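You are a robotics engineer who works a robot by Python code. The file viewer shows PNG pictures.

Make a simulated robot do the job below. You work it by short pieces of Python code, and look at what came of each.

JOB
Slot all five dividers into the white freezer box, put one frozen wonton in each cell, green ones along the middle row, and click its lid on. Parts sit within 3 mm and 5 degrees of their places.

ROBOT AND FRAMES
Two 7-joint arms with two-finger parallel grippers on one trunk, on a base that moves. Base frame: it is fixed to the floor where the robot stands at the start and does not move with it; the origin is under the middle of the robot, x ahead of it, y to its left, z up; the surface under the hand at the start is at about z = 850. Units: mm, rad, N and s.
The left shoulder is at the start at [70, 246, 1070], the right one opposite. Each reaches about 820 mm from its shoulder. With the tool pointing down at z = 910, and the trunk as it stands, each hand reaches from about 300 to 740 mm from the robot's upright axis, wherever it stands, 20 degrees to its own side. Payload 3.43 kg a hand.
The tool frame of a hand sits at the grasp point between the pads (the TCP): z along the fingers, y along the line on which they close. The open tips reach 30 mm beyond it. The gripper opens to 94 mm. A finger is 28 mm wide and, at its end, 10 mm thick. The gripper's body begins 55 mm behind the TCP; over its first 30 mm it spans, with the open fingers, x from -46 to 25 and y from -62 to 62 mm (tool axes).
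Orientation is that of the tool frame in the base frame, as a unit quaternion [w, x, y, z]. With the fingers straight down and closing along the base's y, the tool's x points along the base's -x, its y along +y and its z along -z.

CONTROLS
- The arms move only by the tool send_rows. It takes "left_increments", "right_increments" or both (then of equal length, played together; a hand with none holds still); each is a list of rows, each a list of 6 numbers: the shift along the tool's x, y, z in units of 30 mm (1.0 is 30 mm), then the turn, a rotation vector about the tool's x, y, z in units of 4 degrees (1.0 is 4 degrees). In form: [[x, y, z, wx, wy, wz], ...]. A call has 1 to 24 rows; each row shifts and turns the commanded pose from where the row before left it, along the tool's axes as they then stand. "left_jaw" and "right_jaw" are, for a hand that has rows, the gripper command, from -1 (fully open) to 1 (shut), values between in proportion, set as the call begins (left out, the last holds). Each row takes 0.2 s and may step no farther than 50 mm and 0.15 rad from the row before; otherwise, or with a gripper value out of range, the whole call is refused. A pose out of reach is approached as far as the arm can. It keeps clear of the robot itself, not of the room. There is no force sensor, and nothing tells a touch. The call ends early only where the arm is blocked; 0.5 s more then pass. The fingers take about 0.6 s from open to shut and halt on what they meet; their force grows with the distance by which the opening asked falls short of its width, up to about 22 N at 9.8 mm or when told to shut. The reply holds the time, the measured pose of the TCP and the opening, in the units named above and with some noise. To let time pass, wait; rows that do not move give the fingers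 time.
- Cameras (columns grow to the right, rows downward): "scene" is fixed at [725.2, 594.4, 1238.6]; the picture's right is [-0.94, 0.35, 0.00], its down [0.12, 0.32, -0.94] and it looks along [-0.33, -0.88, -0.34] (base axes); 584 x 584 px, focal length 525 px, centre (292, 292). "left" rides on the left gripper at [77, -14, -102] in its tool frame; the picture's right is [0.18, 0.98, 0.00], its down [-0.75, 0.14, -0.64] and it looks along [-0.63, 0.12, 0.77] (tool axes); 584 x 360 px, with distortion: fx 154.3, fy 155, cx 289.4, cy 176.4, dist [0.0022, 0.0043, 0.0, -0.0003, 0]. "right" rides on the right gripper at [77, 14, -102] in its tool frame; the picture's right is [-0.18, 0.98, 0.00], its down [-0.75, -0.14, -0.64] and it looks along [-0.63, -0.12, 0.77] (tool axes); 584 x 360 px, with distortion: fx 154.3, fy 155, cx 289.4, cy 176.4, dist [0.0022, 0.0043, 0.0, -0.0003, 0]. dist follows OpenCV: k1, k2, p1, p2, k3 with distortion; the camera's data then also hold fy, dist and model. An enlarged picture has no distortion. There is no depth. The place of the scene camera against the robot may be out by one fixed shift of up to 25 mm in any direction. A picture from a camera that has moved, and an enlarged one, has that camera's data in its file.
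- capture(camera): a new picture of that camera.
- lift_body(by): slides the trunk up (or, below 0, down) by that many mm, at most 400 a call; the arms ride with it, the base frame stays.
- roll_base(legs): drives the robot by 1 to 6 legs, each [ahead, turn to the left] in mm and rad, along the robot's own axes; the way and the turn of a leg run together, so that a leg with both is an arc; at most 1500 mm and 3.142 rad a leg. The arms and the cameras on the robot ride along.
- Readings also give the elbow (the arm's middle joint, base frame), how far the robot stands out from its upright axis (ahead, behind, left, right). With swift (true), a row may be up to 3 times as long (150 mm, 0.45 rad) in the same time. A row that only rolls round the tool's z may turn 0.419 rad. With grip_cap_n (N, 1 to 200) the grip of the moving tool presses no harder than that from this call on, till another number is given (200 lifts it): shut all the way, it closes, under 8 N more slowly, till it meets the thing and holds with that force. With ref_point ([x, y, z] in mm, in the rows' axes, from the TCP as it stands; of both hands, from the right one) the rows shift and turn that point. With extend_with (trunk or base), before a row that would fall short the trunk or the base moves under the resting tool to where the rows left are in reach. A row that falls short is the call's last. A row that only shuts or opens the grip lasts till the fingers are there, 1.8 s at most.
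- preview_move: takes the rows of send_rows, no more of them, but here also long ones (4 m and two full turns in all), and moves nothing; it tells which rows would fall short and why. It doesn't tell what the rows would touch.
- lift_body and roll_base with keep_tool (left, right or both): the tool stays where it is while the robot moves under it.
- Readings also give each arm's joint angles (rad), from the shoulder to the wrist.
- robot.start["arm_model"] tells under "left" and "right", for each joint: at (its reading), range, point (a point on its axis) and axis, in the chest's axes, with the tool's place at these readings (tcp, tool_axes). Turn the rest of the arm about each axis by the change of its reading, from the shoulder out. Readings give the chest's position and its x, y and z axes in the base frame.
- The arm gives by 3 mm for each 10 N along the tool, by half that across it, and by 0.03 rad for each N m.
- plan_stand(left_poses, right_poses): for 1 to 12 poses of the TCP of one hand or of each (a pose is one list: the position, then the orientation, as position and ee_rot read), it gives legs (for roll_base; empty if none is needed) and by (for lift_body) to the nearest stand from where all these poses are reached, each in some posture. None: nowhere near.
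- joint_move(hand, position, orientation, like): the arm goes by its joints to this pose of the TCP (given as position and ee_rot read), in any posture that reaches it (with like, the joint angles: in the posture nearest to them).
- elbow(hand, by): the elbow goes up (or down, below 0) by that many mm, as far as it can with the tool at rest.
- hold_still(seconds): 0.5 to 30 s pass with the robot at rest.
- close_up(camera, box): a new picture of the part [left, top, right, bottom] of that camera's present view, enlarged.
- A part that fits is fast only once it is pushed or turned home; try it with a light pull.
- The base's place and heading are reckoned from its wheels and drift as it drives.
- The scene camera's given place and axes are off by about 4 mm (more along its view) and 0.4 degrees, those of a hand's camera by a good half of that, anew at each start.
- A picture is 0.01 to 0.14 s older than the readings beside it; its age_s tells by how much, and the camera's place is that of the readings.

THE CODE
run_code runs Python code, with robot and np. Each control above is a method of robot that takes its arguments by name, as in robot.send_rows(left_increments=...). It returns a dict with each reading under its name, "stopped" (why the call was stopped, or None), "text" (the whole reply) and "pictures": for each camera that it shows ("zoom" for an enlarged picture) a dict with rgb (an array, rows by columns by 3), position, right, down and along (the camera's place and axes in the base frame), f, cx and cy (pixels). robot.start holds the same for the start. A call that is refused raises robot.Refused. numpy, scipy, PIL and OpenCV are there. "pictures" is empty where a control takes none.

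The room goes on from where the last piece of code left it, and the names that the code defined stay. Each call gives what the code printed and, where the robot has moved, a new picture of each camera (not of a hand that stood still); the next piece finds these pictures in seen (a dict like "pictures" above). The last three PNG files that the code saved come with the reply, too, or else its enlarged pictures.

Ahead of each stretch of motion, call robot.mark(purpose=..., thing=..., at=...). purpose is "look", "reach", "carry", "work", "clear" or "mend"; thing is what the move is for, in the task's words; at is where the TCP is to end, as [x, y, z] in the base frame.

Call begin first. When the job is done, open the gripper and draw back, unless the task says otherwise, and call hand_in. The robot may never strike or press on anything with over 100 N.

Request:
begin()

```text
The code runs in /workdir/runs/start0.
t: 0.0
left_position: [445.1, 166.1, 1102.3]
left_ee_rot: [0.0, 0.0, 1.0, 0.001]
left_gripper_width: 94.1
left_joint angles: [2.96, 0.283, 0.449, 1.77, 0.133, -1.597, 0.97]
left_elbow: [146.0, 314.8, 1340.3]
right_position: [562.2, -209.9, 1144.8]
right_ee_rot: [0.0, 0.0, 1.0, 0.0]
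right_gripper_width: 94.0
right_joint angles: [2.655, 0.065, 0.209, 1.124, 0.449, -1.881, 0.761]
right_elbow: [232.5, -256.4, 1314.1]
trunk travel left (down, up): [-650.0, 190.0]
robot x, y, heading: [-1.6, -0.5, -0.001]
stands out: [623.0, 272.0, 384.0, 317.0]
chest position: [0.8, -0.8, 1069.8]
chest axes: [[1.0, 0.0, -0.0001], [0.0, 1.0, 0.0], [0.0001, 0.0, 1.0]]
at 0 s; pictures: scene, right, left
```

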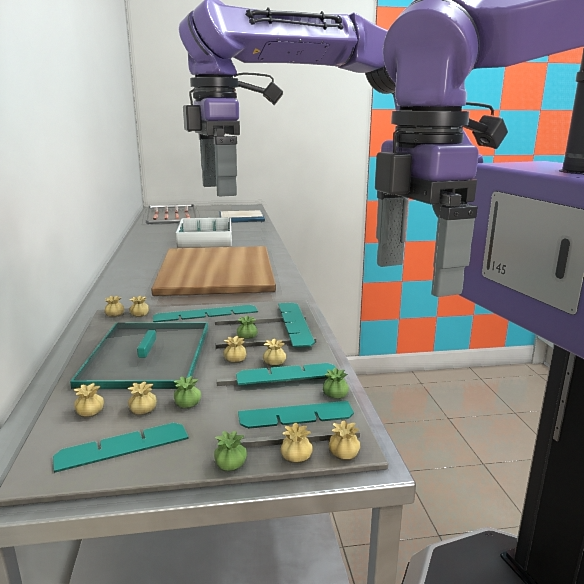

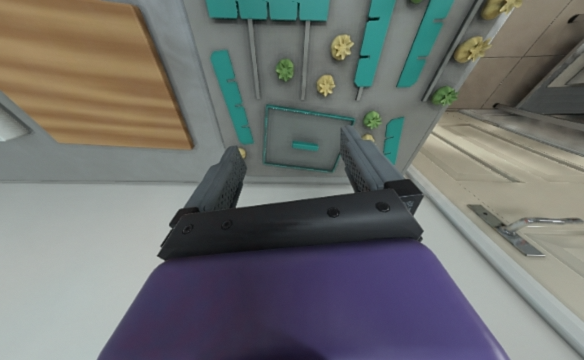

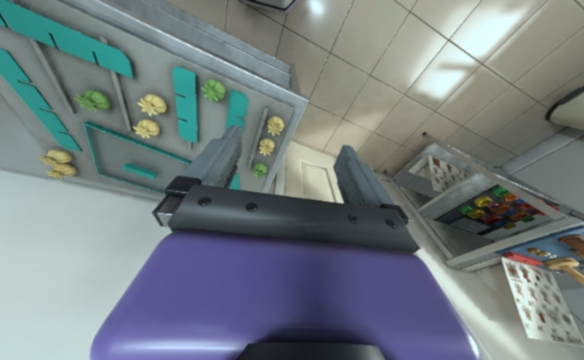

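```python
import json
from PIL import Image
print({k:(v if k not in('pictures',) else None) for k,v in robot.start.items() if k!='text'})
for c,p in robot.start['pictures'].items():
    print(c,{k:v for k,v in p.items() if k!='rgb'})
Z={}
def zoom(cam,box,name):
    r=robot.close_up(camera=cam,box=box)
    p=r['pictures']['zoom']
    Z[name]=p
    Image.fromarray(p['rgb']).save(name+'.png')
    print(name,p['rgb'].shape,{k:v for k,v in p.items() if k!='rgb'})
    return p
zoom('scene',[140,175,280,315],'s_box')
zoom('scene',[40,280,220,460],'s_l')
zoom('scene',[200,290,390,480],'s_r')
```

```text
{'stopped': None, 't': 0.0, 'left_position': [445.1, 166.1, 1102.3], 'left_ee_rot': [0.0, 0.0, 1.0, 0.001], 'left_gripper_width': 94.1, 'left_joint angles': [2.96, 0.283, 0.449, 1.77, 0.133, -1.597, 0.97], 'left_elbow': [146.0, 314.8, 1340.3], 'right_position': [562.2, -209.9, 1144.8], 'right_ee_rot': [0.0, 0.0, 1.0, 0.0], 'right_gripper_width': 94.0, 'right_joint angles': [2.655, 0.065, 0.209, 1.124, 0.449, -1.881, 0.761], 'right_elbow': [232.5, -256.4, 1314.1], 'trunk travel left (down, up)': [-650.0, 190.0], 'robot x, y, heading': [-1.6, -0.5, -0.001], 'stands out': [623.0, 272.0, 384.0, 317.0], 'chest position': [0.8, -0.8, 1069.8], 'chest axes': [[1.0, 0.0, -0.0001], [0.0, 1.0, 0.0], [0.0001, 0.0, 1.0]], 'pictures': None, 'arm_model': {'left': {'at': [2.96008, 0.28257, 0.44872, 1.77011, 0.13334, -1.5975, 0.97093], 'range': [[-1.15192, 2.96706], [-0.40143, 2.56563], [-2.56563, 2.56563], [0.03491, 2.51327], [-2.86234, 2.86234], [-2.86234, 2.86234], [-3.00197, 3.00197]], 'point': [[69.9, 177.1, 0.1], [69.9, 246.3, 0.1], [84.9, 270.5, 82.1], [146.9, 314.7, 272.3], [248.9, 270.7, 274.9], [443.6, 165.3, 222.7], [443.6, 165.3, 167.7]], 'axis': [[0.0, -1.0, 0.0], [-0.9836, 0.0, 0.1804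], [-0.1732, -0.2789, -0.9446], [0.3813, 0.8653, -0.3254], [-0.8558, 0.4635, 0.2296], [-0.7151, -0.4888, 0.4998], [-0.0006, 0.0, 1.0]], 'slides': [False, False, False, False, False, False, False], 'tcp': [443.7, 165.3, 32.7], 'tool_axes': [[-1.0, 0.0, -0.0006], [0.0, 1.0, 0.0], [0.0006, 0.0, -1.0]]}, 'right': {'at': [2.65465, 0.0637, 0.20874, 1.12364, 0.44872, -1.88164, 0.76114], 'range': [[-1.15192, 2.96706], [-0.40143, 2.56563], [-2.56563, 2.56563], [0.03491, 2.51327], [-2.86234, 2.86234], [-2.86234, 2.86234], [-3.00197, 3.00197]], 'point': [[69.9, -177.1, 0.1], [69.9, -246.3, 0.1], [110.4, -251.8, 76.7], [230.8, -258.6, 242.2], [337.8, -245.9, 269.3], [562.3, -209.8, 264.6], [562.3, -209.8, 209.6]], 'axis': [[0.0, -1.0, 0.0], [0.8838, 0.0, -0.4678], [0.4668, -0.0637, 0.882], [-0.1541, 0.9763, 0.152], [0.9871, 0.159, -0.0207], [0.5972, -0.627, -0.5002], [0.0001, 0.0001, -1.0]], 'slides': [False, False, False, False, False, False, False], 'tcp': [562.3, -209.7, 74.6], 'tool_axes': [[-1.0, 0.0001, -0.0001], [0.0001, 1.0, 0.0001], [0.0001, 0.0001, -1.0]]}}}
scene {'position': array([ 725.2,  594.4, 1238.6]), 'right': array([-0.9377,  0.3475,  0.    ]), 'down': array([ 0.119 ,  0.3212, -0.9395]), 'along': array([-0.3264, -0.881 , -0.3425]), 'f': 525.3, 'cx': 292.0, 'cy': 292.0, 'age_s': 0.071}
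right {'position': array([ 485.1, -195. , 1244.8]), 'right': array([ 0.1844,  0.9829, -0.0016]), 'down': array([ 0.7534, -0.1404,  0.6425]), 'along': array([ 0.6312, -0.1197, -0.7663]), 'f': 154.3, 'cx': 289.4, 'cy': 176.4, 'fy': 155.0, 'dist': array([ 0.0022,  0.0043,  0.    , -0.0003,  0.    ]), 'model': 'radial', 'age_s': 0.045}
left {'position': array([ 366.2,  151.2, 1203.8]), 'right': array([-0.1837,  0.983 , -0.0022]), 'down': array([0.7536, 0.1423, 0.6417]), 'along': array([ 0.6312,  0.1163, -0.7669]), 'f': 154.3, 'cx': 289.4, 'cy': 176.4, 'fy': 155.0, 'dist': array([ 0.0022,  0.0043,  0.    , -0.0003,  0.    ]), 'model': 'radial', 'age_s': 0.027}
s_box (584, 584, 3) {'position': array([ 725.2,  594.4, 1238.6]), 'right': array([-0.9377,  0.3475,  0.    ]), 'down': array([ 0.119 ,  0.3212, -0.9395]), 'along': array([-0.3264, -0.881 , -0.3425]), 'f': 2191.2, 'cx': 634.1, 'cy': 488.1, 'age_s': 0.071}
s_l (584, 584, 3) {'position': array([ 725.2,  594.4, 1238.6]), 'right': array([-0.9377,  0.3475,  0.    ]), 'down': array([ 0.119 ,  0.3212, -0.9395]), 'along': array([-0.3264, -0.881 , -0.3425]), 'f': 1704.2, 'cx': 817.6, 'cy': 38.9, 'age_s': 0.071}
s_r (584, 584, 3) {'position': array([ 725.2,  594.4, 1238.6]), 'right': array([-0.9377,  0.3475,  0.    ]), 'down': array([ 0.119 ,  0.3212, -0.9395]), 'along': array([-0.3264, -0.881 , -0.3425]), 'f': 1614.5, 'cx': 282.8, 'cy': 6.1, 'age_s': 0.071}
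at 0 s; pictures: s_box.png, s_l.png, s_r.png
```

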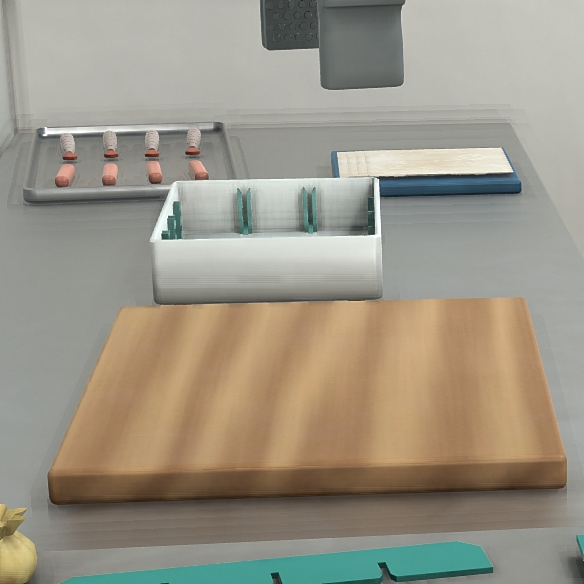

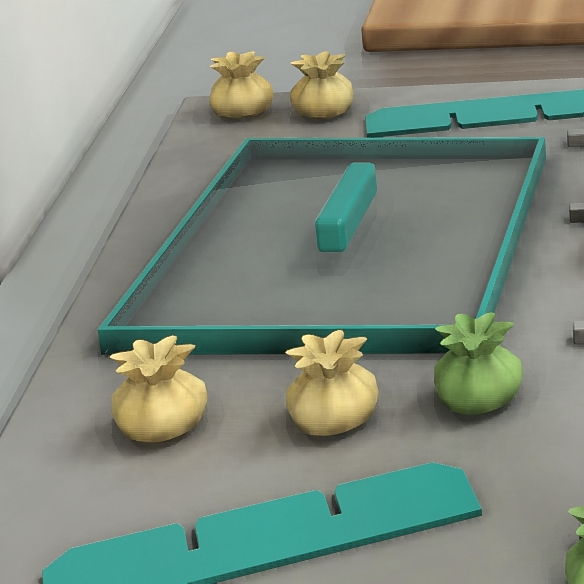

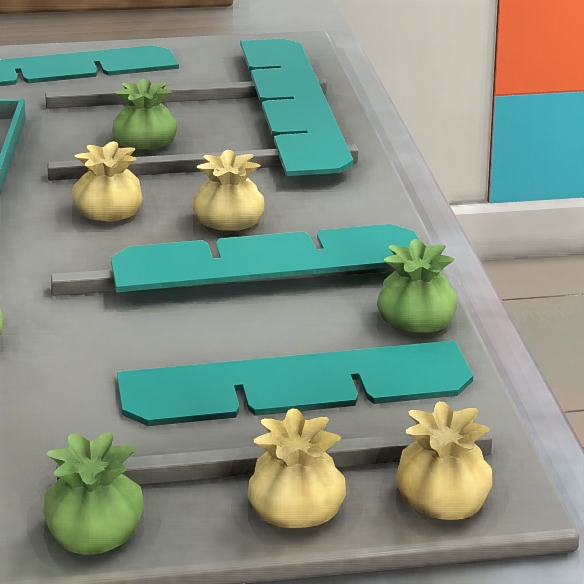

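```python
zoom('scene',[170,195,240,265],'s_box2')
zoom('scene',[230,280,330,380],'s_long1')
zoom('scene',[145,260,265,380],'s_long2')
```

```text
s_box2 (584, 584, 3) {'position': array([ 725.2,  594.4, 1238.6]), 'right': array([-0.9377,  0.3475,  0.    ]), 'down': array([ 0.119 ,  0.3212, -0.9395]), 'along': array([-0.3264, -0.881 , -0.3425]), 'f': 4382.3, 'cx': 1017.8, 'cy': 809.3, 'age_s': 0.071}
s_long1 (584, 584, 3) {'position': array([ 725.2,  594.4, 1238.6]), 'right': array([-0.9377,  0.3475,  0.    ]), 'down': array([ 0.119 ,  0.3212, -0.9395]), 'along': array([-0.3264, -0.881 , -0.3425]), 'f': 3067.6, 'cx': 362.1, 'cy': 70.1, 'age_s': 0.071}
s_long2 (584, 584, 3) {'position': array([ 725.2,  594.4, 1238.6]), 'right': array([-0.9377,  0.3475,  0.    ]), 'down': array([ 0.119 ,  0.3212, -0.9395]), 'along': array([-0.3264, -0.881 , -0.3425]), 'f': 2556.4, 'cx': 715.4, 'cy': 155.7, 'age_s': 0.071}
at 0 s; pictures: s_box2.png, s_long1.png, s_long2.png
```

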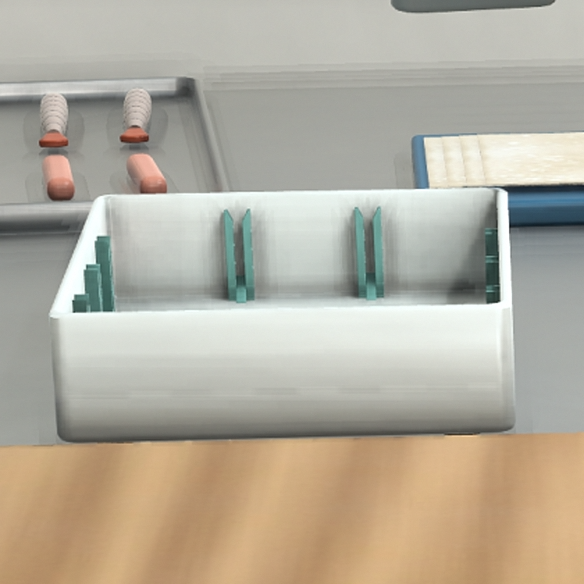

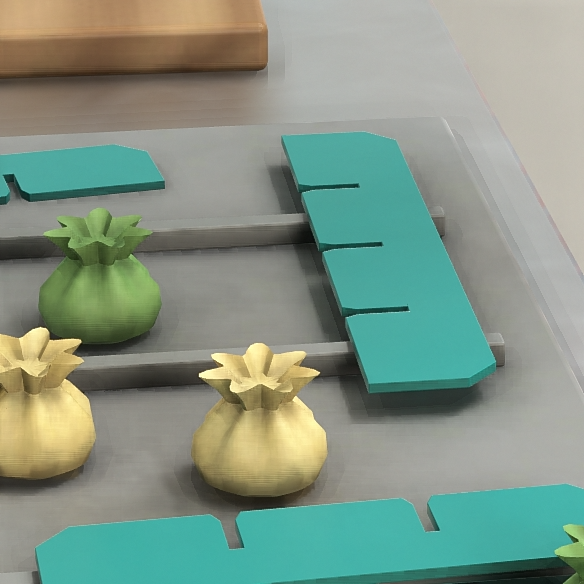

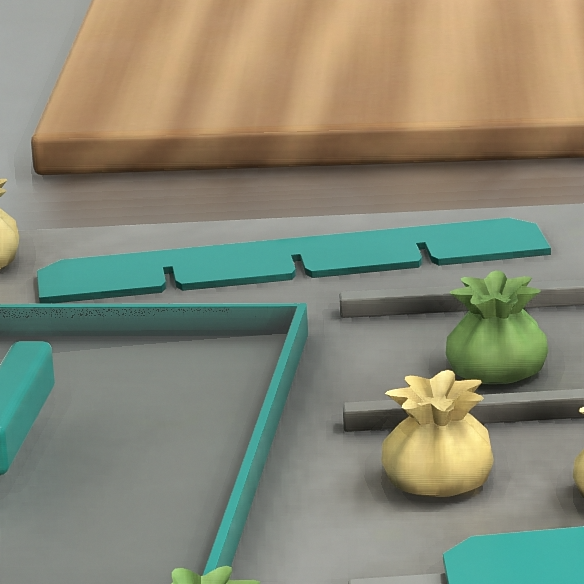

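```python
zoom('scene',[210,330,360,480],'s_sh1')
zoom('scene',[45,370,195,520],'s_sh2')
zoom('right',[190,0,440,200],'r_0')
```

```text
s_sh1 (584, 584, 3) {'position': array([ 725.2,  594.4, 1238.6]), 'right': array([-0.9377,  0.3475,  0.    ]), 'down': array([ 0.119 ,  0.3212, -0.9395]), 'along': array([-0.3264, -0.881 , -0.3425]), 'f': 2045.1, 'cx': 319.3, 'cy': -147.9, 'age_s': 0.071}
s_sh2 (584, 584, 3) {'position': array([ 725.2,  594.4, 1238.6]), 'right': array([-0.9377,  0.3475,  0.    ]), 'down': array([ 0.119 ,  0.3212, -0.9395]), 'along': array([-0.3264, -0.881 , -0.3425]), 'f': 2045.1, 'cx': 961.7, 'cy': -303.7, 'age_s': 0.071}
r_0 (359, 584, 3) {'position': array([ 485.1, -195. , 1244.8]), 'right': array([ 0.1844,  0.9829, -0.0016]), 'down': array([ 0.7534, -0.1404,  0.6425]), 'along': array([ 0.6312, -0.1197, -0.7663]), 'f': 280.8, 'cx': 245.8, 'cy': 316.4, 'age_s': 0.045}
at 0 s; pictures: s_sh1.png, s_sh2.png, r_0.png
```

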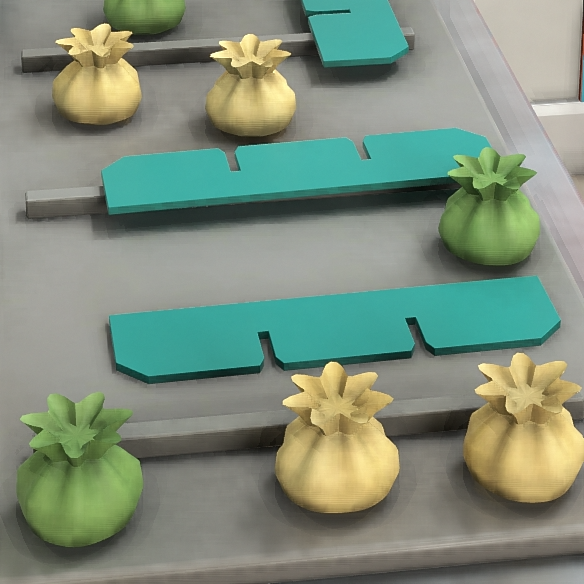

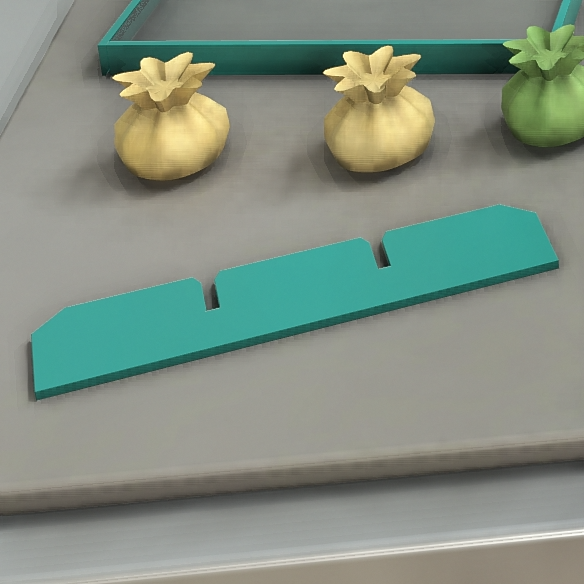

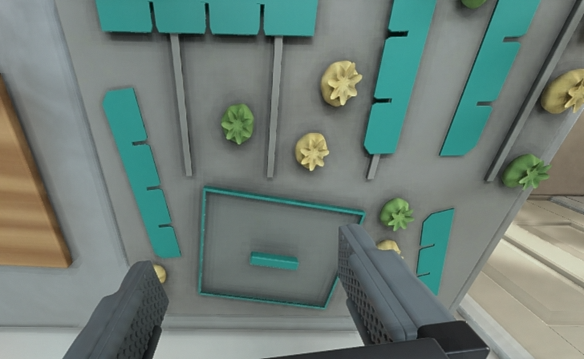

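```python
import cv2
from scipy.spatial.transform import Rotation as Rot
def ray(p,u,v):
    fx=p['f']; fy=p.get('fy',fx)
    if 'dist' in p and p.get('dist') is not None:
        K=np.array([[fx,0,p['cx']],[0,fy,p['cy']],[0,0,1.]])
        x,y=cv2.undistortPoints(np.array([[[u,v]]],float),K,np.array(p['dist'],float))[0,0]
    else:
        x=(u-p['cx'])/fx; y=(v-p['cy'])/fy
    d=x*np.array(p['right'])+y*np.array(p['down'])+np.array(p['along'])
    return np.array(p['position'],float),d/np.linalg.norm(d)
def bp(p,u,v,z):
    o,d=ray(p,u,v); return o+d*(z-o[2])/d[2]
def proj(p,P):
    P=np.atleast_2d(np.array(P,float))-np.array(p['position'])
    X=P@np.array(p['right']);Y=P@np.array(p['down']);W=P@np.array(p['along'])
    x=X/W;y=Y/W
    fx=p['f']; fy=p.get('fy',fx)
    if 'dist' in p and p.get('dist') is not None:
        k1,k2,p1,p2,k3=p['dist']; r2=x*x+y*y
        s=1+k1*r2+k2*r2**2+k3*r2**3
        x,y=x*s+2*p1*x*y+p2*(r2+2*x*x), y*s+p1*(r2+2*y*y)+2*p2*x*y
    u=np.stack([fx*x+p['cx'],fy*y+p['cy']],1)
    u[W<=0]=-1e4
    return u
def tri(obs):
    A=np.zeros((3,3));b=np.zeros(3);R=[]
    for p,u,v in obs:
        o,d=ray(p,u,v);M=np.eye(3)-np.outer(d,d);A+=M;b+=M@o;R.append((o,d))
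    X=np.linalg.solve(A,b)
    return X,[round(float(np.linalg.norm(np.cross(X-o,d))),1) for o,d in R]
def ortho(p,x0,x1,y0,y1,z,s=1.0,grid=50,name=None):
    # picture: up = +x, left = +y
    W=int((y1-y0)*s);H=int((x1-x0)*s)
    yy=y1-(np.arange(W)+.5)/s; xx=x1-(np.arange(H)+.5)/s
    X,Y=np.meshgrid(xx,yy,indexing='ij')
    uv=proj(p,np.stack([X.ravel(),Y.ravel(),np.full(X.size,z)],1)).astype(np.float32)
    im=cv2.remap(p['rgb'],uv[:,0].reshape(H,W),uv[:,1].reshape(H,W),cv2.INTER_CUBIC)
    im=np.ascontiguousarray(im)
    if grid:
        ov=im.copy()
        for x in range(int(np.ceil(x0/grid))*grid,int(x1)+1,grid):
            r=int((x1-x)*s);cv2.line(ov,(0,r),(W,r),(255,0,0),1);cv2.putText(im,str(x),(2,r-2),0,0.4,(255,0,0),1)
        for y in range(int(np.ceil(y0/grid))*grid,int(y1)+1,grid):
            c=int((y1-y)*s);cv2.line(ov,(c,0),(c,H),(255,0,0),1);cv2.putText(im,str(y),(c+2,12),0,0.4,(255,0,0),1)
        im=cv2.addWeighted(im,0.75,ov,0.25,0)
    if name: Image.fromarray(im).save(name+'.png')
    return im
S0=robot.start['pictures']
ortho(S0['scene'],250,950,-1400,350,850,0.7,100,'o_s')
ortho(S0['right'],300,900,-700,300,855,1.0,50,'o_r')
ortho(S0['left'],300,900,-700,300,855,1.0,50,'o_l')
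```

```text
at 0 s; pictures: o_s.png, o_r.png, o_l.png
```

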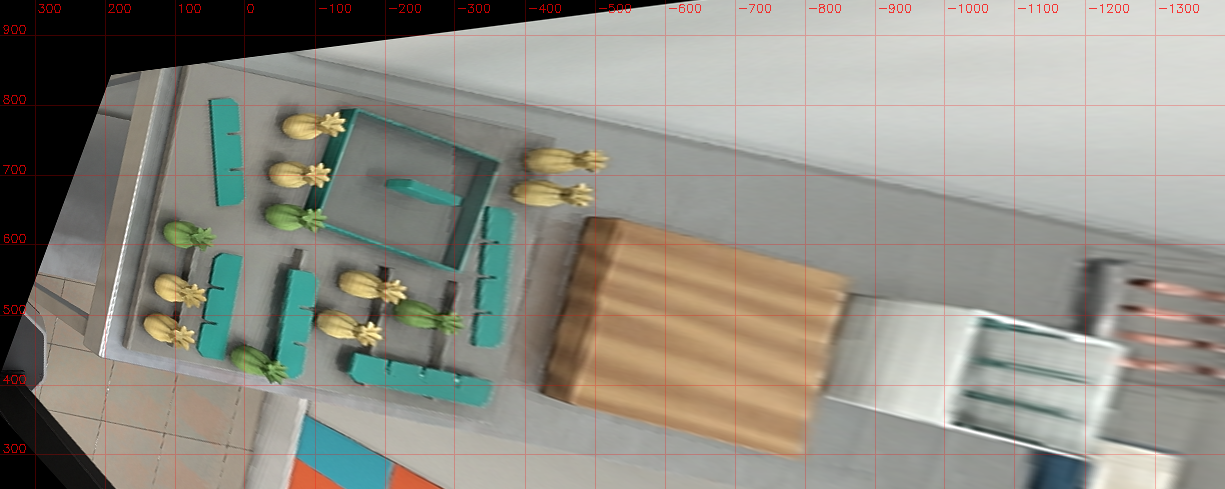

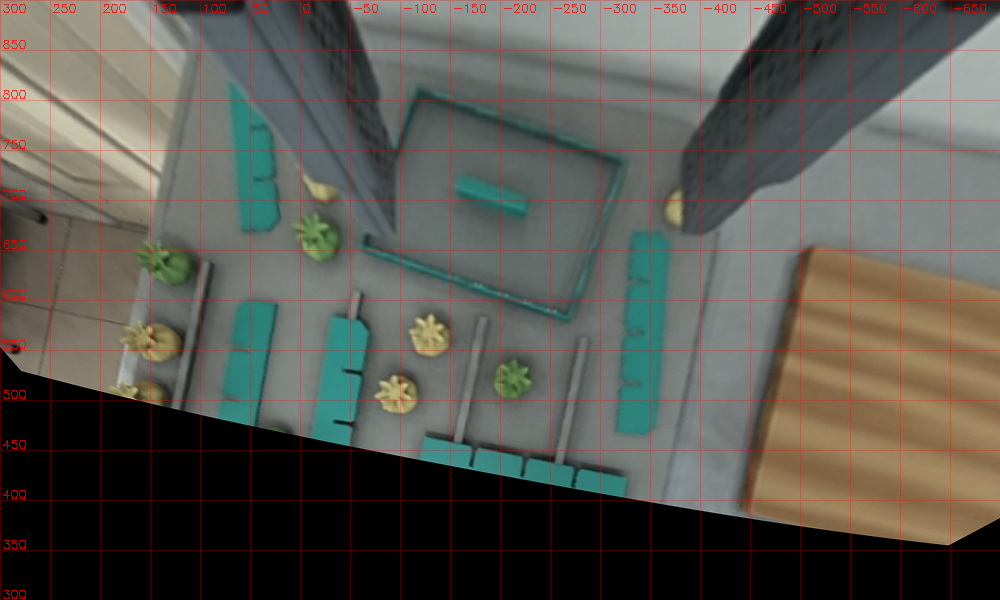

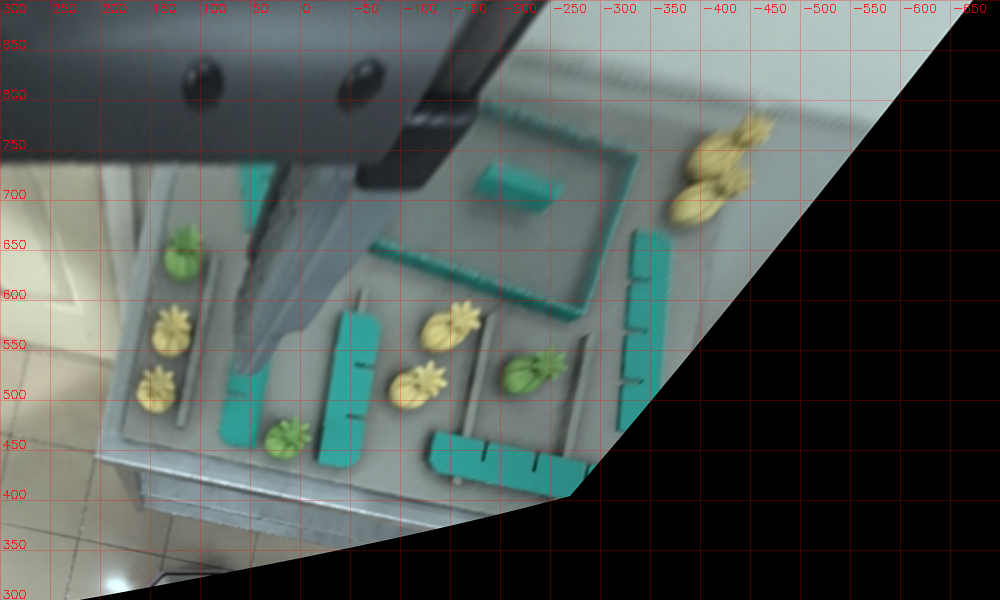

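```python
import time
def cu(cam,box):
    return robot.close_up(camera=cam,box=[int(b) for b in box])['pictures']['zoom']
def save(p,name): Image.fromarray(p['rgb'] if isinstance(p,dict) else p).save(name+'.png')
t=time.time()
a=cu('right',[200,0,300,62]); print(time.time()-t,a['rgb'].shape,a['f'],a['cx'],a['cy']); save(a,'a')
b=cu('right',[330,0,430,100]); print(b['rgb'].shape,b['f'],b['cx'],b['cy']); save(b,'b')
c=cu('right',[0,80,100,160]); print(c['rgb'].shape,c['f'],c['cx'],c['cy']); save(c,'c')
```

```text
0.999079704284668 (359, 584, 3) 905.8 521.5 1022.7
(359, 584, 3) 564.3 -37.2 635.6
(359, 584, 3) 704.5 1344.1 430.0
at 0 s; pictures: a.png, b.png, c.png
```

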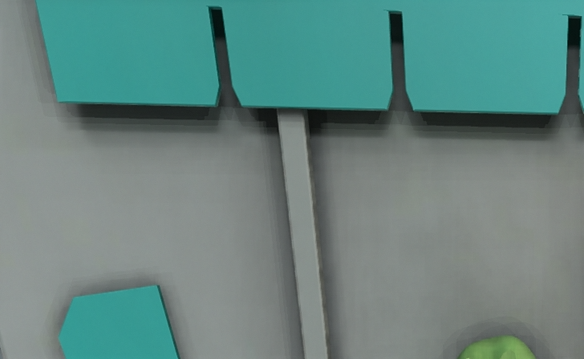

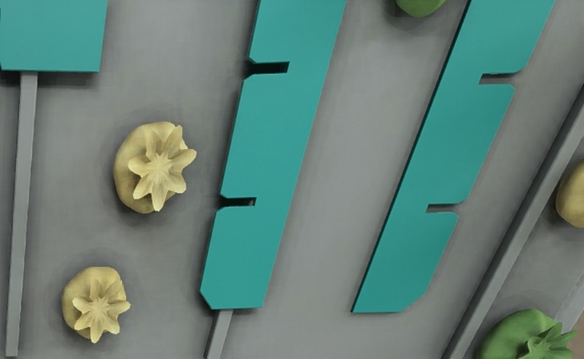

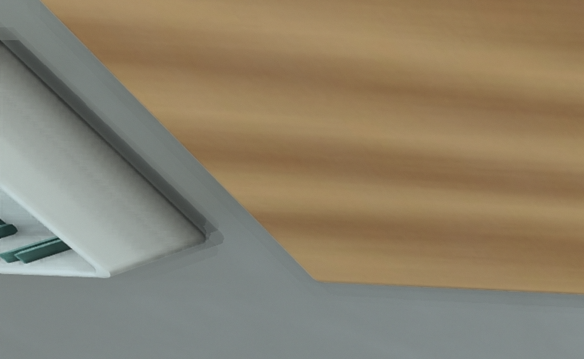

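```python
def cap(cam):
    return robot.capture(camera=cam)['pictures'][cam]
def tiles(cam,box,w=120):
    # cover box (in base picture px) with close-ups
    h=w if cam=='scene' else int(w*360/584)
    Wm,Hm=(584,584) if cam=='scene' else (584,360)
    l,t,r,b=max(0,box[0]),max(0,box[1]),min(Wm,box[2]),min(Hm,box[3])
    nx=max(1,int(np.ceil((r-l-w)/(w*0.92)))+1); ny=max(1,int(np.ceil((b-t-h)/(h*0.92)))+1)
    xs=np.linspace(l,r-w,nx) if nx>1 else [np.clip((l+r-w)/2,0,Wm-w)]
    ys=np.linspace(t,b-h,ny) if ny>1 else [np.clip((t+b-h)/2,0,Hm-h)]
    return [cu(cam,[x,y,x+w,y+h]) for x in xs for y in ys]
def sample(T,P):
    # sample tiles at 3D points
    P=np.asarray(P,float); sh=P.shape[:-1]; Q=P.reshape(-1,3)
    out=np.zeros((len(Q),3),np.float32); best=np.full(len(Q),-1.0)
    from scipy.ndimage import map_coordinates
    for p in T:
        uv=proj(p,Q); H,W=p['rgb'].shape[:2]
        m=np.minimum(np.minimum(uv[:,0],W-1-uv[:,0]),np.minimum(uv[:,1],H-1-uv[:,1]))
        sc=np.where(m>0.5,m+p['f']*0.5,-1)
        k=sc>best
        if k.any():
            for c in range(3):
                out[k,c]=map_coordinates(p['rgb'][:,:,c].astype(np.float32),[uv[k,1]-0.5,uv[k,0]-0.5],order=1,mode='nearest')
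            best[k]=sc[k]
    return out.reshape(sh+(3,))
def orthoT(T,x0,x1,y0,y1,z,s=2.0,grid=50,name=None):
    W=int((y1-y0)*s);H=int((x1-x0)*s)
    yy=y1-(np.arange(W)+.5)/s; xx=x1-(np.arange(H)+.5)/s
    X,Y=np.meshgrid(xx,yy,indexing='ij')
    im=np.ascontiguousarray(sample(T,np.stack([X,Y,np.full(X.shape,z)],-1)).clip(0,255).astype(np.uint8))
    raw=im.copy()
    if grid:
        ov=im.copy()
        for x in range(int(np.ceil(x0/grid))*grid,int(x1)+1,grid):
            r=int((x1-x)*s);cv2.line(ov,(0,r),(W,r),(255,0,0),1);cv2.putText(im,str(x),(2,r-2),0,0.4,(255,0,0),1)
        for y in range(int(np.ceil(y0/grid))*grid,int(y1)+1,grid):
            c=int((y1-y)*s);cv2.line(ov,(c,0),(c,H),(255,0,0),1);cv2.putText(im,str(y),(c+2,12),0,0.4,(255,0,0),1)
        im=cv2.addWeighted(im,0.8,ov,0.2,0)
    if name: save(im,name)
    return raw
TR0=tiles('right',[190,0,480,190],110)
TL0=tiles('left',[0,0,310,200],110)
TS0=tiles('scene',[40,280,390,490],100)
print(len(TR0),len(TL0),len(TS0))
for T,n in((TR0,'o_r'),(TL0,'o_l'),(TS0,'o_s')):
    orthoT(T,370,860,-440,220,853,2,50,n)
print([ (p['position'].tolist()) for p in TR0[:4]])
```

```text
9 12 12
[[485.1, -195.0, 1244.8], [485.1, -195.0, 1244.8], [485.1, -195.0, 1244.8], [485.1, -195.0, 1244.8]]
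at 0 s; pictures: o_r.png, o_l.png, o_s.png
```

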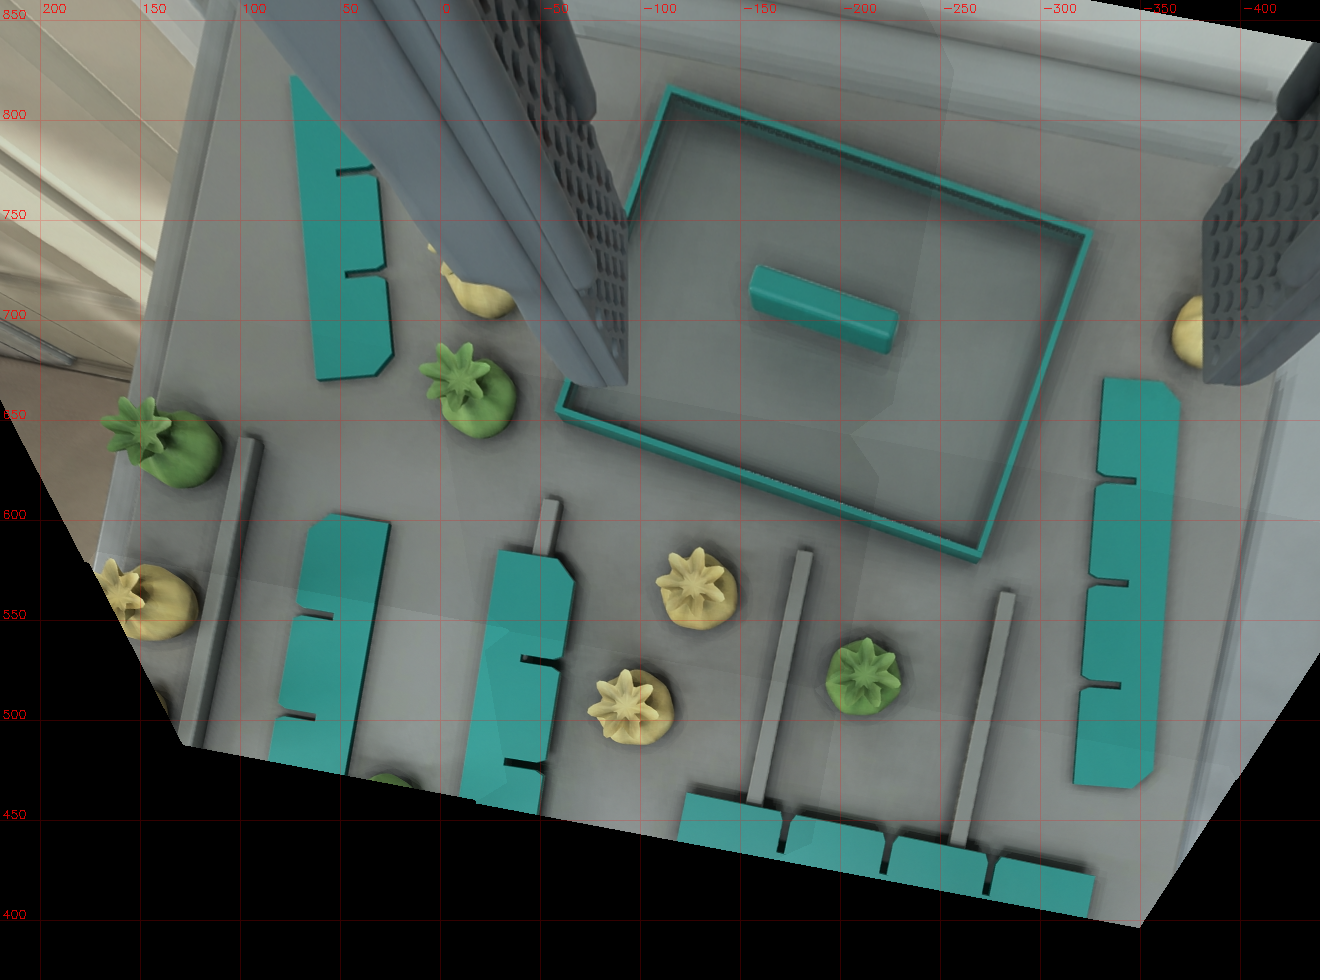

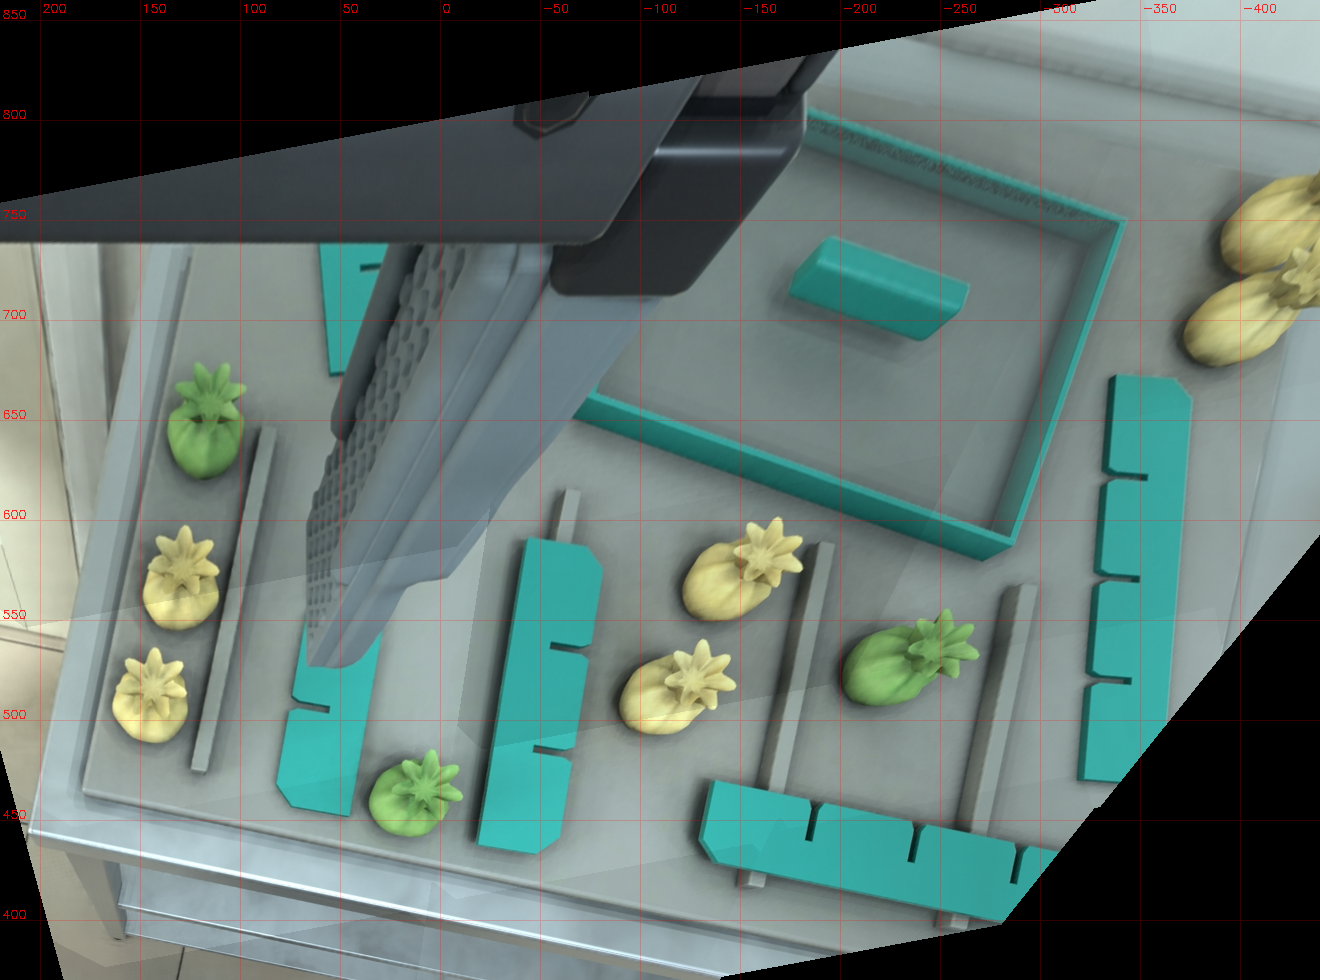

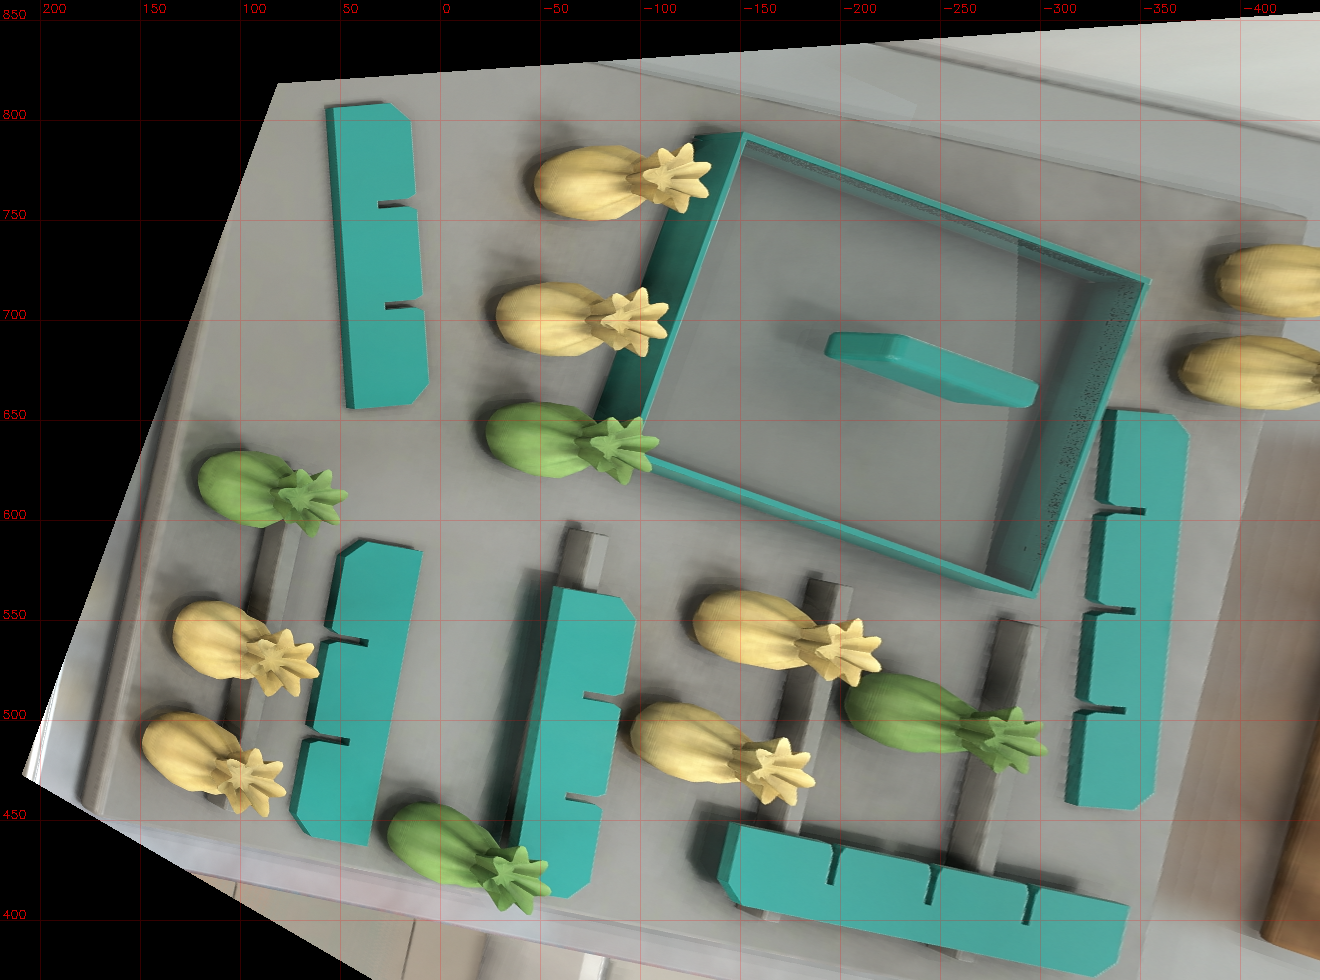

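```python
def o2w(c,r,x1=860,y1=220,z=853,s=2): return np.array([x1-r/s,y1-c/s,z])
CP={'R':TR0[0]['position'],'L':TL0[0]['position'],'S':TS0[0]['position']}
pts={
'L2a':{'R':(1105,378),'L':(1116,375),'S':(1116,410)},
'L2b':{'R':(1181,402),'L':(1193,399),'S':(1190,435)},
'L2c':{'R':(1073,783),'L':(1085,779),'S':(1080,805)},
'L2s2':{'R':(1128,584),'L':(1139,579),'S':(1135,611)},
'S3a':{'R':(318,380),'L':(331,373),'S':(355,409)},
'S2slot':{'R':(314,718),'L':(329,710),'S':(349,742)},
'S1a':{'R':(499,550),'L':(527,538),'S':(565,588)},
'S1b':{'R':(575,581),'L':(603,568),'S':(636,620)},
'S1slot':{'R':(504,762),'L':(534,749),'S':(567,796)},
'L1a':{'R':(687,794),'L':(714,781),'S':(742,823)},
'lidc':{'R':(1093,232),'L':(1127,220),'S':(1151,280)},
'lidd':{'R':(979,557),'L':(1014,545),'S':(1034,597)},
'g1top':{'R':(866,676),'L':(942,651),'S':(1010,741)},
'y1top':{'R':(692,585),'L':(767,555),'S':(845,651)},
'y2top':{'R':(624,707),'L':(699,679),'S':(777,771)},
'g2top':{'R':(139,432),'L':(210,398),'S':(307,499)},
}
def tri2(rs):
    A=np.zeros((3,3));b=np.zeros(3)
    for o,d in rs:
        d=d/np.linalg.norm(d);M=np.eye(3)-np.outer(d,d);A+=M;b+=M@o
    X=np.linalg.solve(A,b)
    return X,[round(float(np.linalg.norm(np.cross(X-o,d/np.linalg.norm(d)))),1) for o,d in rs]
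A=np.zeros((3,3));b=np.zeros(3)
for n,o in pts.items():
    X,e=tri2([(CP[c],o2w(*o[c])-CP[c]) for c in 'RL'])
    d=o2w(*o['S'])-CP['S'];d/=np.linalg.norm(d);M=np.eye(3)-np.outer(d,d);A+=M;b+=M@X
    print(n,X.round(1),e)
Sp=np.linalg.solve(A,b);print(Sp,Sp-CP['S'])
p=cu('scene',[205,425,255,475]);save(p,'a')
p=cu('scene',[120,320,180,380]);save(p,'b')
p=cu('scene',[340,400,584,584]);save(p,'c')
```

```text
L2a [ 668.2 -330.7  858.2] [0.3, 0.3]
L2b [ 656.2 -368.1  858.6] [0.3, 0.3]
L2c [ 468.8 -314.7  858.8] [0.0, 0.0]
L2s2 [ 567.1 -341.9  858.4] [0.3, 0.3]
S3a [666.8  56.5 860.2] [0.3, 0.3]
S2slot [501.1  57.7 861.5] [0.5, 0.5]
S1a [581.5 -35.5 867.5] [0.2, 0.2]
S1b [566.8 -72.  867.4] [0.5, 0.5]
S1slot [479.7 -38.3 868.6] [0.5, 0.5]
L1a [ 464.6 -125.8  867. ] [0.8, 0.8]
lidc [ 733.1 -321.2  868.9] [0.4, 0.4]
lidd [ 577.3 -266.4  869.5] [0.2, 0.2]
g1top [ 518.4 -211.5  887.3] [0.4, 0.4]
y1top [ 560.5 -132.   888.1] [0.4, 0.4]
y2top [ 504.7 -101.2  888.4] [0.2, 0.2]
g2top [629.6 118.6 889.6] [0.5, 0.5]
[ 738.26828549  609.23605938 1247.39569915] [13.06828549 14.83605938  8.79569915]
at 0 s; pictures: a.png, b.png, c.png
```

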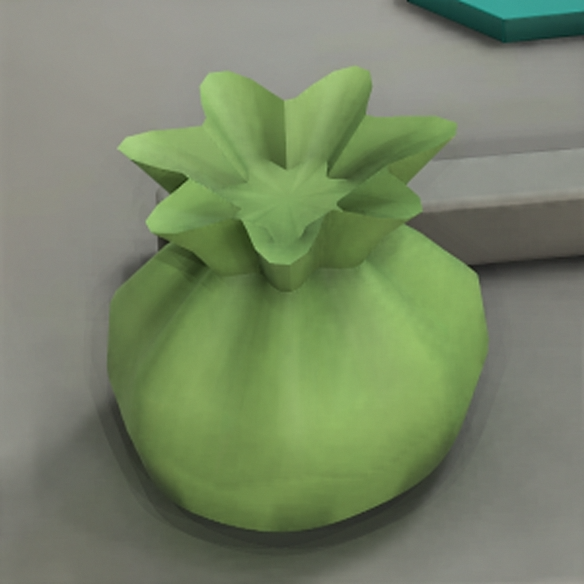

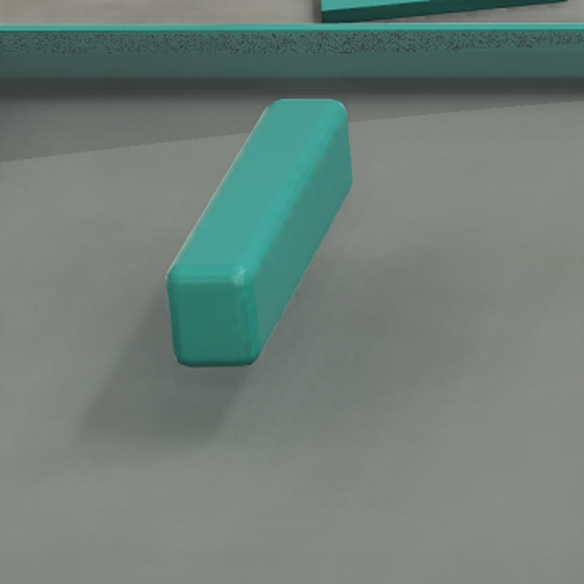

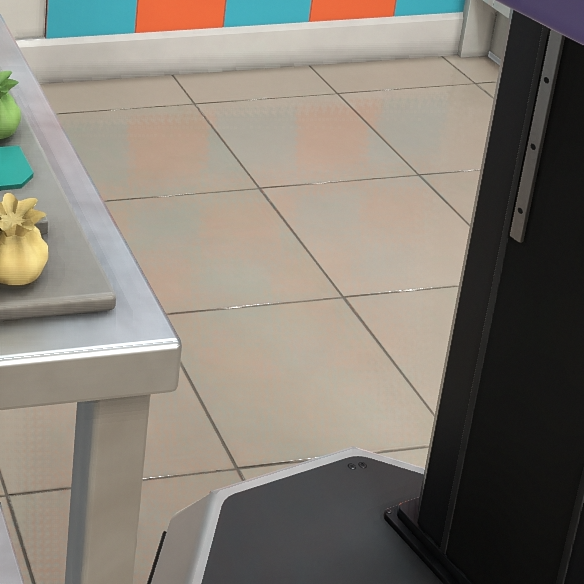

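```python
SSH=Sp-CP['S']
def fixS(p):
    q=dict(p);q['position']=np.array(p['position'])+SSH;return q
pb=fixS(Z['s_box2'])
# rim corners of box, guess heights
for z in (895,900,905,910):
    c=[bp(pb,u,v,z) for u,v in((50,317),(511,305),(506,188),(101,194))]
    print(z,[x[:2].round(0).tolist() for x in c],[round(np.linalg.norm(c[i]-c[(i+1)%4])) for i in range(4)])
print('bottom',bp(pb,58,441,850),bp(pb,514,432,850))
print('rimcorner',tri([(pb,50,317),(globals()['cu']('right',[0,80,100,160]),108,276)]))
s=fixS(S0['scene'])
print('edge',bp(s,413,483,850),bp(s,263,206,850),bp(s,340,342,850),'back',bp(s,141,208,850),bp(s,40,392,850))
a=cu('left',[200,0,360,98]);save(a,'a')
b=cu('scene',[384,384,584,584]);save(b,'b')
c=cu('scene',[384,100,584,400]);save(c,'c')
```

```text
895 [[541.0, -869.0], [390.0, -831.0], [345.0, -1019.0], [492.0, -1062.0]] [156, 193, 154, 199]
900 [[544.0, -848.0], [395.0, -811.0], [350.0, -996.0], [496.0, -1038.0]] [153, 190, 152, 197]
905 [[547.0, -827.0], [400.0, -790.0], [356.0, -973.0], [499.0, -1015.0]] [151, 188, 149, 194]
910 [[549.0, -806.0], [405.0, -770.0], [361.0, -950.0], [503.0, -991.0]] [149, 185, 147, 191]
bottom [ 540.6900994  -874.69586146  850.        ] [ 390.64694322 -831.71577011  850.        ]
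rimcorner (array([ 538.67621169, -904.88432073,  888.57443389]), [3.3, 3.3])
edge [448.32645215 211.80403327 850.        ] [  118.83556637 -1397.38303919   850.        ] [ 369.54923722 -143.99041131  850.        ] back [  581.42562502 -1524.33566792   850.        ] [ 849.62644975 -142.76175323  850.        ]
at 0 s; pictures: a.png, b.png, c.png
```

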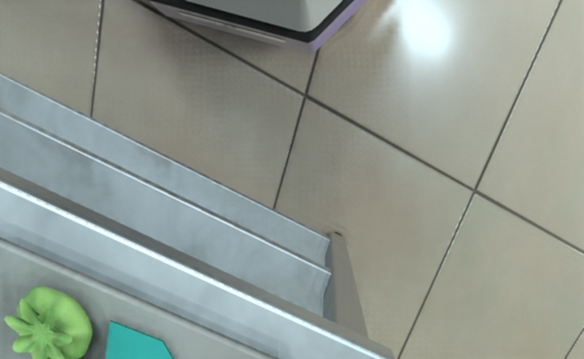

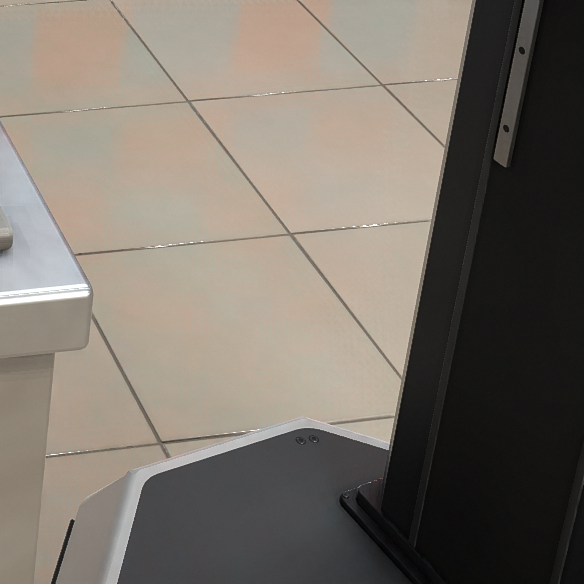

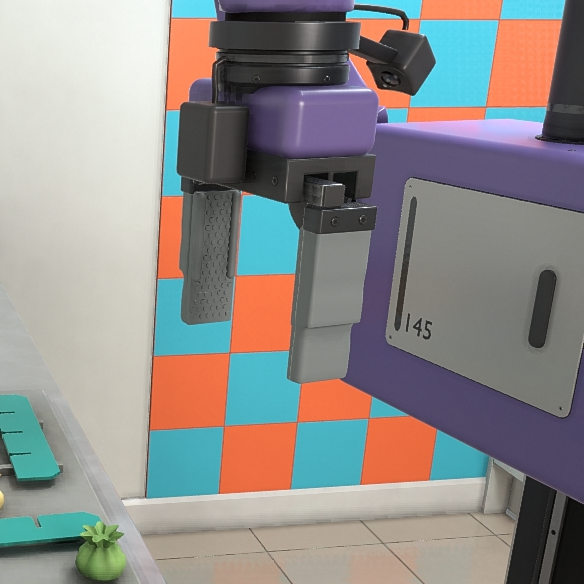

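```python
for z in (30,100,200,300):
    print(z,bp(a,312,52,z).round(0),bp(a,165,12,z).round(0),bp(a,362,3,z).round(0))
bs=fixS(b)
for z in (150,200,250,300,350):
    print(z,bp(bs,305,417,z).round(0),bp(bs,130,471,z).round(0),bp(bs,78,508,z).round(0),bp(bs,390,440,z).round(0))
cs=fixS(c)
for x in (80,100,120,140,160):
    o,d=ray(cs,342,380); print(x,(o+d*(x-o[0])/d[0]).round(0),end=' ')
    o,d=ray(cs,583,495); print((o+d*(x-o[0])/d[0]).round(0))
AM=robot.start['arm_model']
def fk(side,q,allp=False):
    m=AM[side];R=np.eye(3);t=np.zeros(3);P=[]
    for i in range(7):
        ax=np.array(m['axis'][i]);ax=ax/np.linalg.norm(ax);pt=np.array(m['point'][i])
        P.append(R@pt+t)
        Ri=Rot.from_rotvec(ax*(q[i]-m['at'][i])).as_matrix()
        t=R@(pt-Ri@pt)+t;R=R@Ri
    Rt=R@np.array(m['tool_axes']).T
    if allp: return R@np.array(m['tcp'])+t,Rt,P
    return R@np.array(m['tcp'])+t,Rt
for sd in('left','right'):
    print(fk(sd,AM[sd]['at']))
    p,R,P=fk(sd,[0,0,0,0.035,0,0,0],True);print(p.round(0),R.round(2),np.round(P))
```

```text
30 [244. 105.  30.] [ 243. -104.   30.] [184. 166.  30.]
100 [251. 108. 100.] [251. -89. 100.] [195. 165. 100.]
200 [262. 112. 200.] [261. -67. 200.] [211. 164. 200.]
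300 [272. 116. 300.] [272. -46. 300.] [226. 162. 300.]
150 [-160. -265.  150.] [  31. -268.  150.] [  97. -249.  150.] [-214. -215.  150.]
200 [-119. -225.  200.] [  63. -228.  200.] [ 126. -210.  200.] [-171. -178.  200.]
250 [ -78. -185.  250.] [  95. -188.  250.] [ 156. -171.  250.] [-128. -140.  250.]
300 [ -37. -146.  300.] [ 128. -148.  300.] [ 185. -132.  300.] [ -84. -103.  300.]
350 [   4. -106.  350.] [ 160. -108.  350.] [214. -93. 350.] [-41. -65. 350.]
80 [  80. -200.  881.] [ 80.  95. 889.]
100 [ 100. -175.  892.] [100. 111. 899.]
120 [ 120. -151.  903.] [120. 127. 910.]
140 [ 140. -126.  914.] [140. 142. 921.]
160 [ 160. -101.  925.] [160. 158. 932.]
(array([443.7, 165.3,  32.7]), array([[-1.e+00,  0.e+00,  6.e-04],
       [ 0.e+00,  1.e+00,  0.e+00],
       [-6.e-04,  0.e+00, -1.e+00]]))
[  52.  246. -815.] [[-1.   -0.   -0.03]
 [-0.    1.    0.  ]
 [ 0.03  0.   -1.  ]] [[  70.  177.    0.]
 [  70.  246.    0.]
 [  70.  246.  -87.]
 [  40.  246. -289.]
 [  66.  246. -397.]
 [  58.  246. -625.]
 [  56.  246. -680.]]
(array([ 562.3, -209.7,   74.6]), array([[-1.e+00,  1.e-04,  1.e-04],
       [ 1.e-04,  1.e+00,  1.e-04],
       [-1.e-04,  1.e-04, -1.e+00]]))
[  52. -246. -815.] [[-1.    0.   -0.03]
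 [ 0.    1.   -0.  ]
 [ 0.03 -0.   -1.  ]] [[  70. -177.    0.]
 [  70. -246.    0.]
 [  70. -246.  -87.]
 [  40. -246. -289.]
 [  66. -246. -397.]
 [  58. -246. -625.]
 [  56. -246. -680.]]
at 0 s; pictures: none, as the robot has not moved
```

```python
from scipy.spatial.transform import Slerp
def Rz(d): return Rot.from_euler('z',d,degrees=True).as_matrix()
def Rx(d): return Rot.from_euler('x',d,degrees=True).as_matrix()
def Ry(d): return Rot.from_euler('y',d,degrees=True).as_matrix()
R0=np.diag([-1.,1,-1])
def q2R(q): return Rot.from_quat([q[1],q[2],q[3],q[0]]).as_matrix()
def R2q(R):
    q=Rot.from_matrix(R).as_quat();return [float(q[3]),float(q[0]),float(q[1]),float(q[2])]
def pose(r,sd): return np.array(r[sd+'_position'],float),q2R(r[sd+'_ee_rot'])
def torows(start,poses):
    p,R=start;rows=[]
    for p2,R2 in poses:
        rows.append([float(v) for v in np.r_[R.T@(np.array(p2)-p)/30,Rot.from_matrix(R.T@R2).as_rotvec()/np.radians(4)]])
        p,R=np.array(p2),R2
    return rows
LAST=robot.start
CA=np.radians(-11.56)
def uw(u,w): return np.array([np.cos(CA)*w-np.sin(CA)*u,np.sin(CA)*w+np.cos(CA)*u])
def asif(stand,poses):
    # poses in the base frame -> what they are for the robot where it is now
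    x,y,h=stand; x0,y0,h0=LAST['robot x, y, heading']
    M=Rz(np.degrees(h0)-h)
    return [(M@(np.array(p,float)-[x,y,0])+[x0,y0,0],M@R) for p,R in poses]
def prev(sd,poses,stand=None):
    if stand is not None: poses=asif(stand,poses)
    r=robot.preview_move(**{sd+'_increments':torows(pose(LAST,sd),poses)})
    return r
stA=(*uw(-250,90),-11.56+10);print(stA)
P=lambda x,y,z:np.array([x,y,z],float)
r=prev('left',[(P(690,45,950),Rz(3)@R0),(P(690,45,885),Rz(3)@R0)],stA);print(r)
r=prev('right',[(P(443,-945,980),Rz(-100)@R0),(P(467,-950,900),Rz(-103)@R0),(P(467,-950,980),Rz(-103)@R0),(P(432,-995,980),Rz(-13)@R0),(P(432,-995,900),Rz(-13)@R0)],stA);print(r)
```

```text
(np.float64(38.075885160577066), np.float64(-262.96430740547004), -1.5600000000000005)
{'stopped': None, 'text': 'every row is in reach', 'every row is in reach': '', 'pictures': {}}
{'stopped': None, 'text': 'every row is in reach', 'every row is in reach': '', 'pictures': {}}
at 0 s; pictures: scene
```

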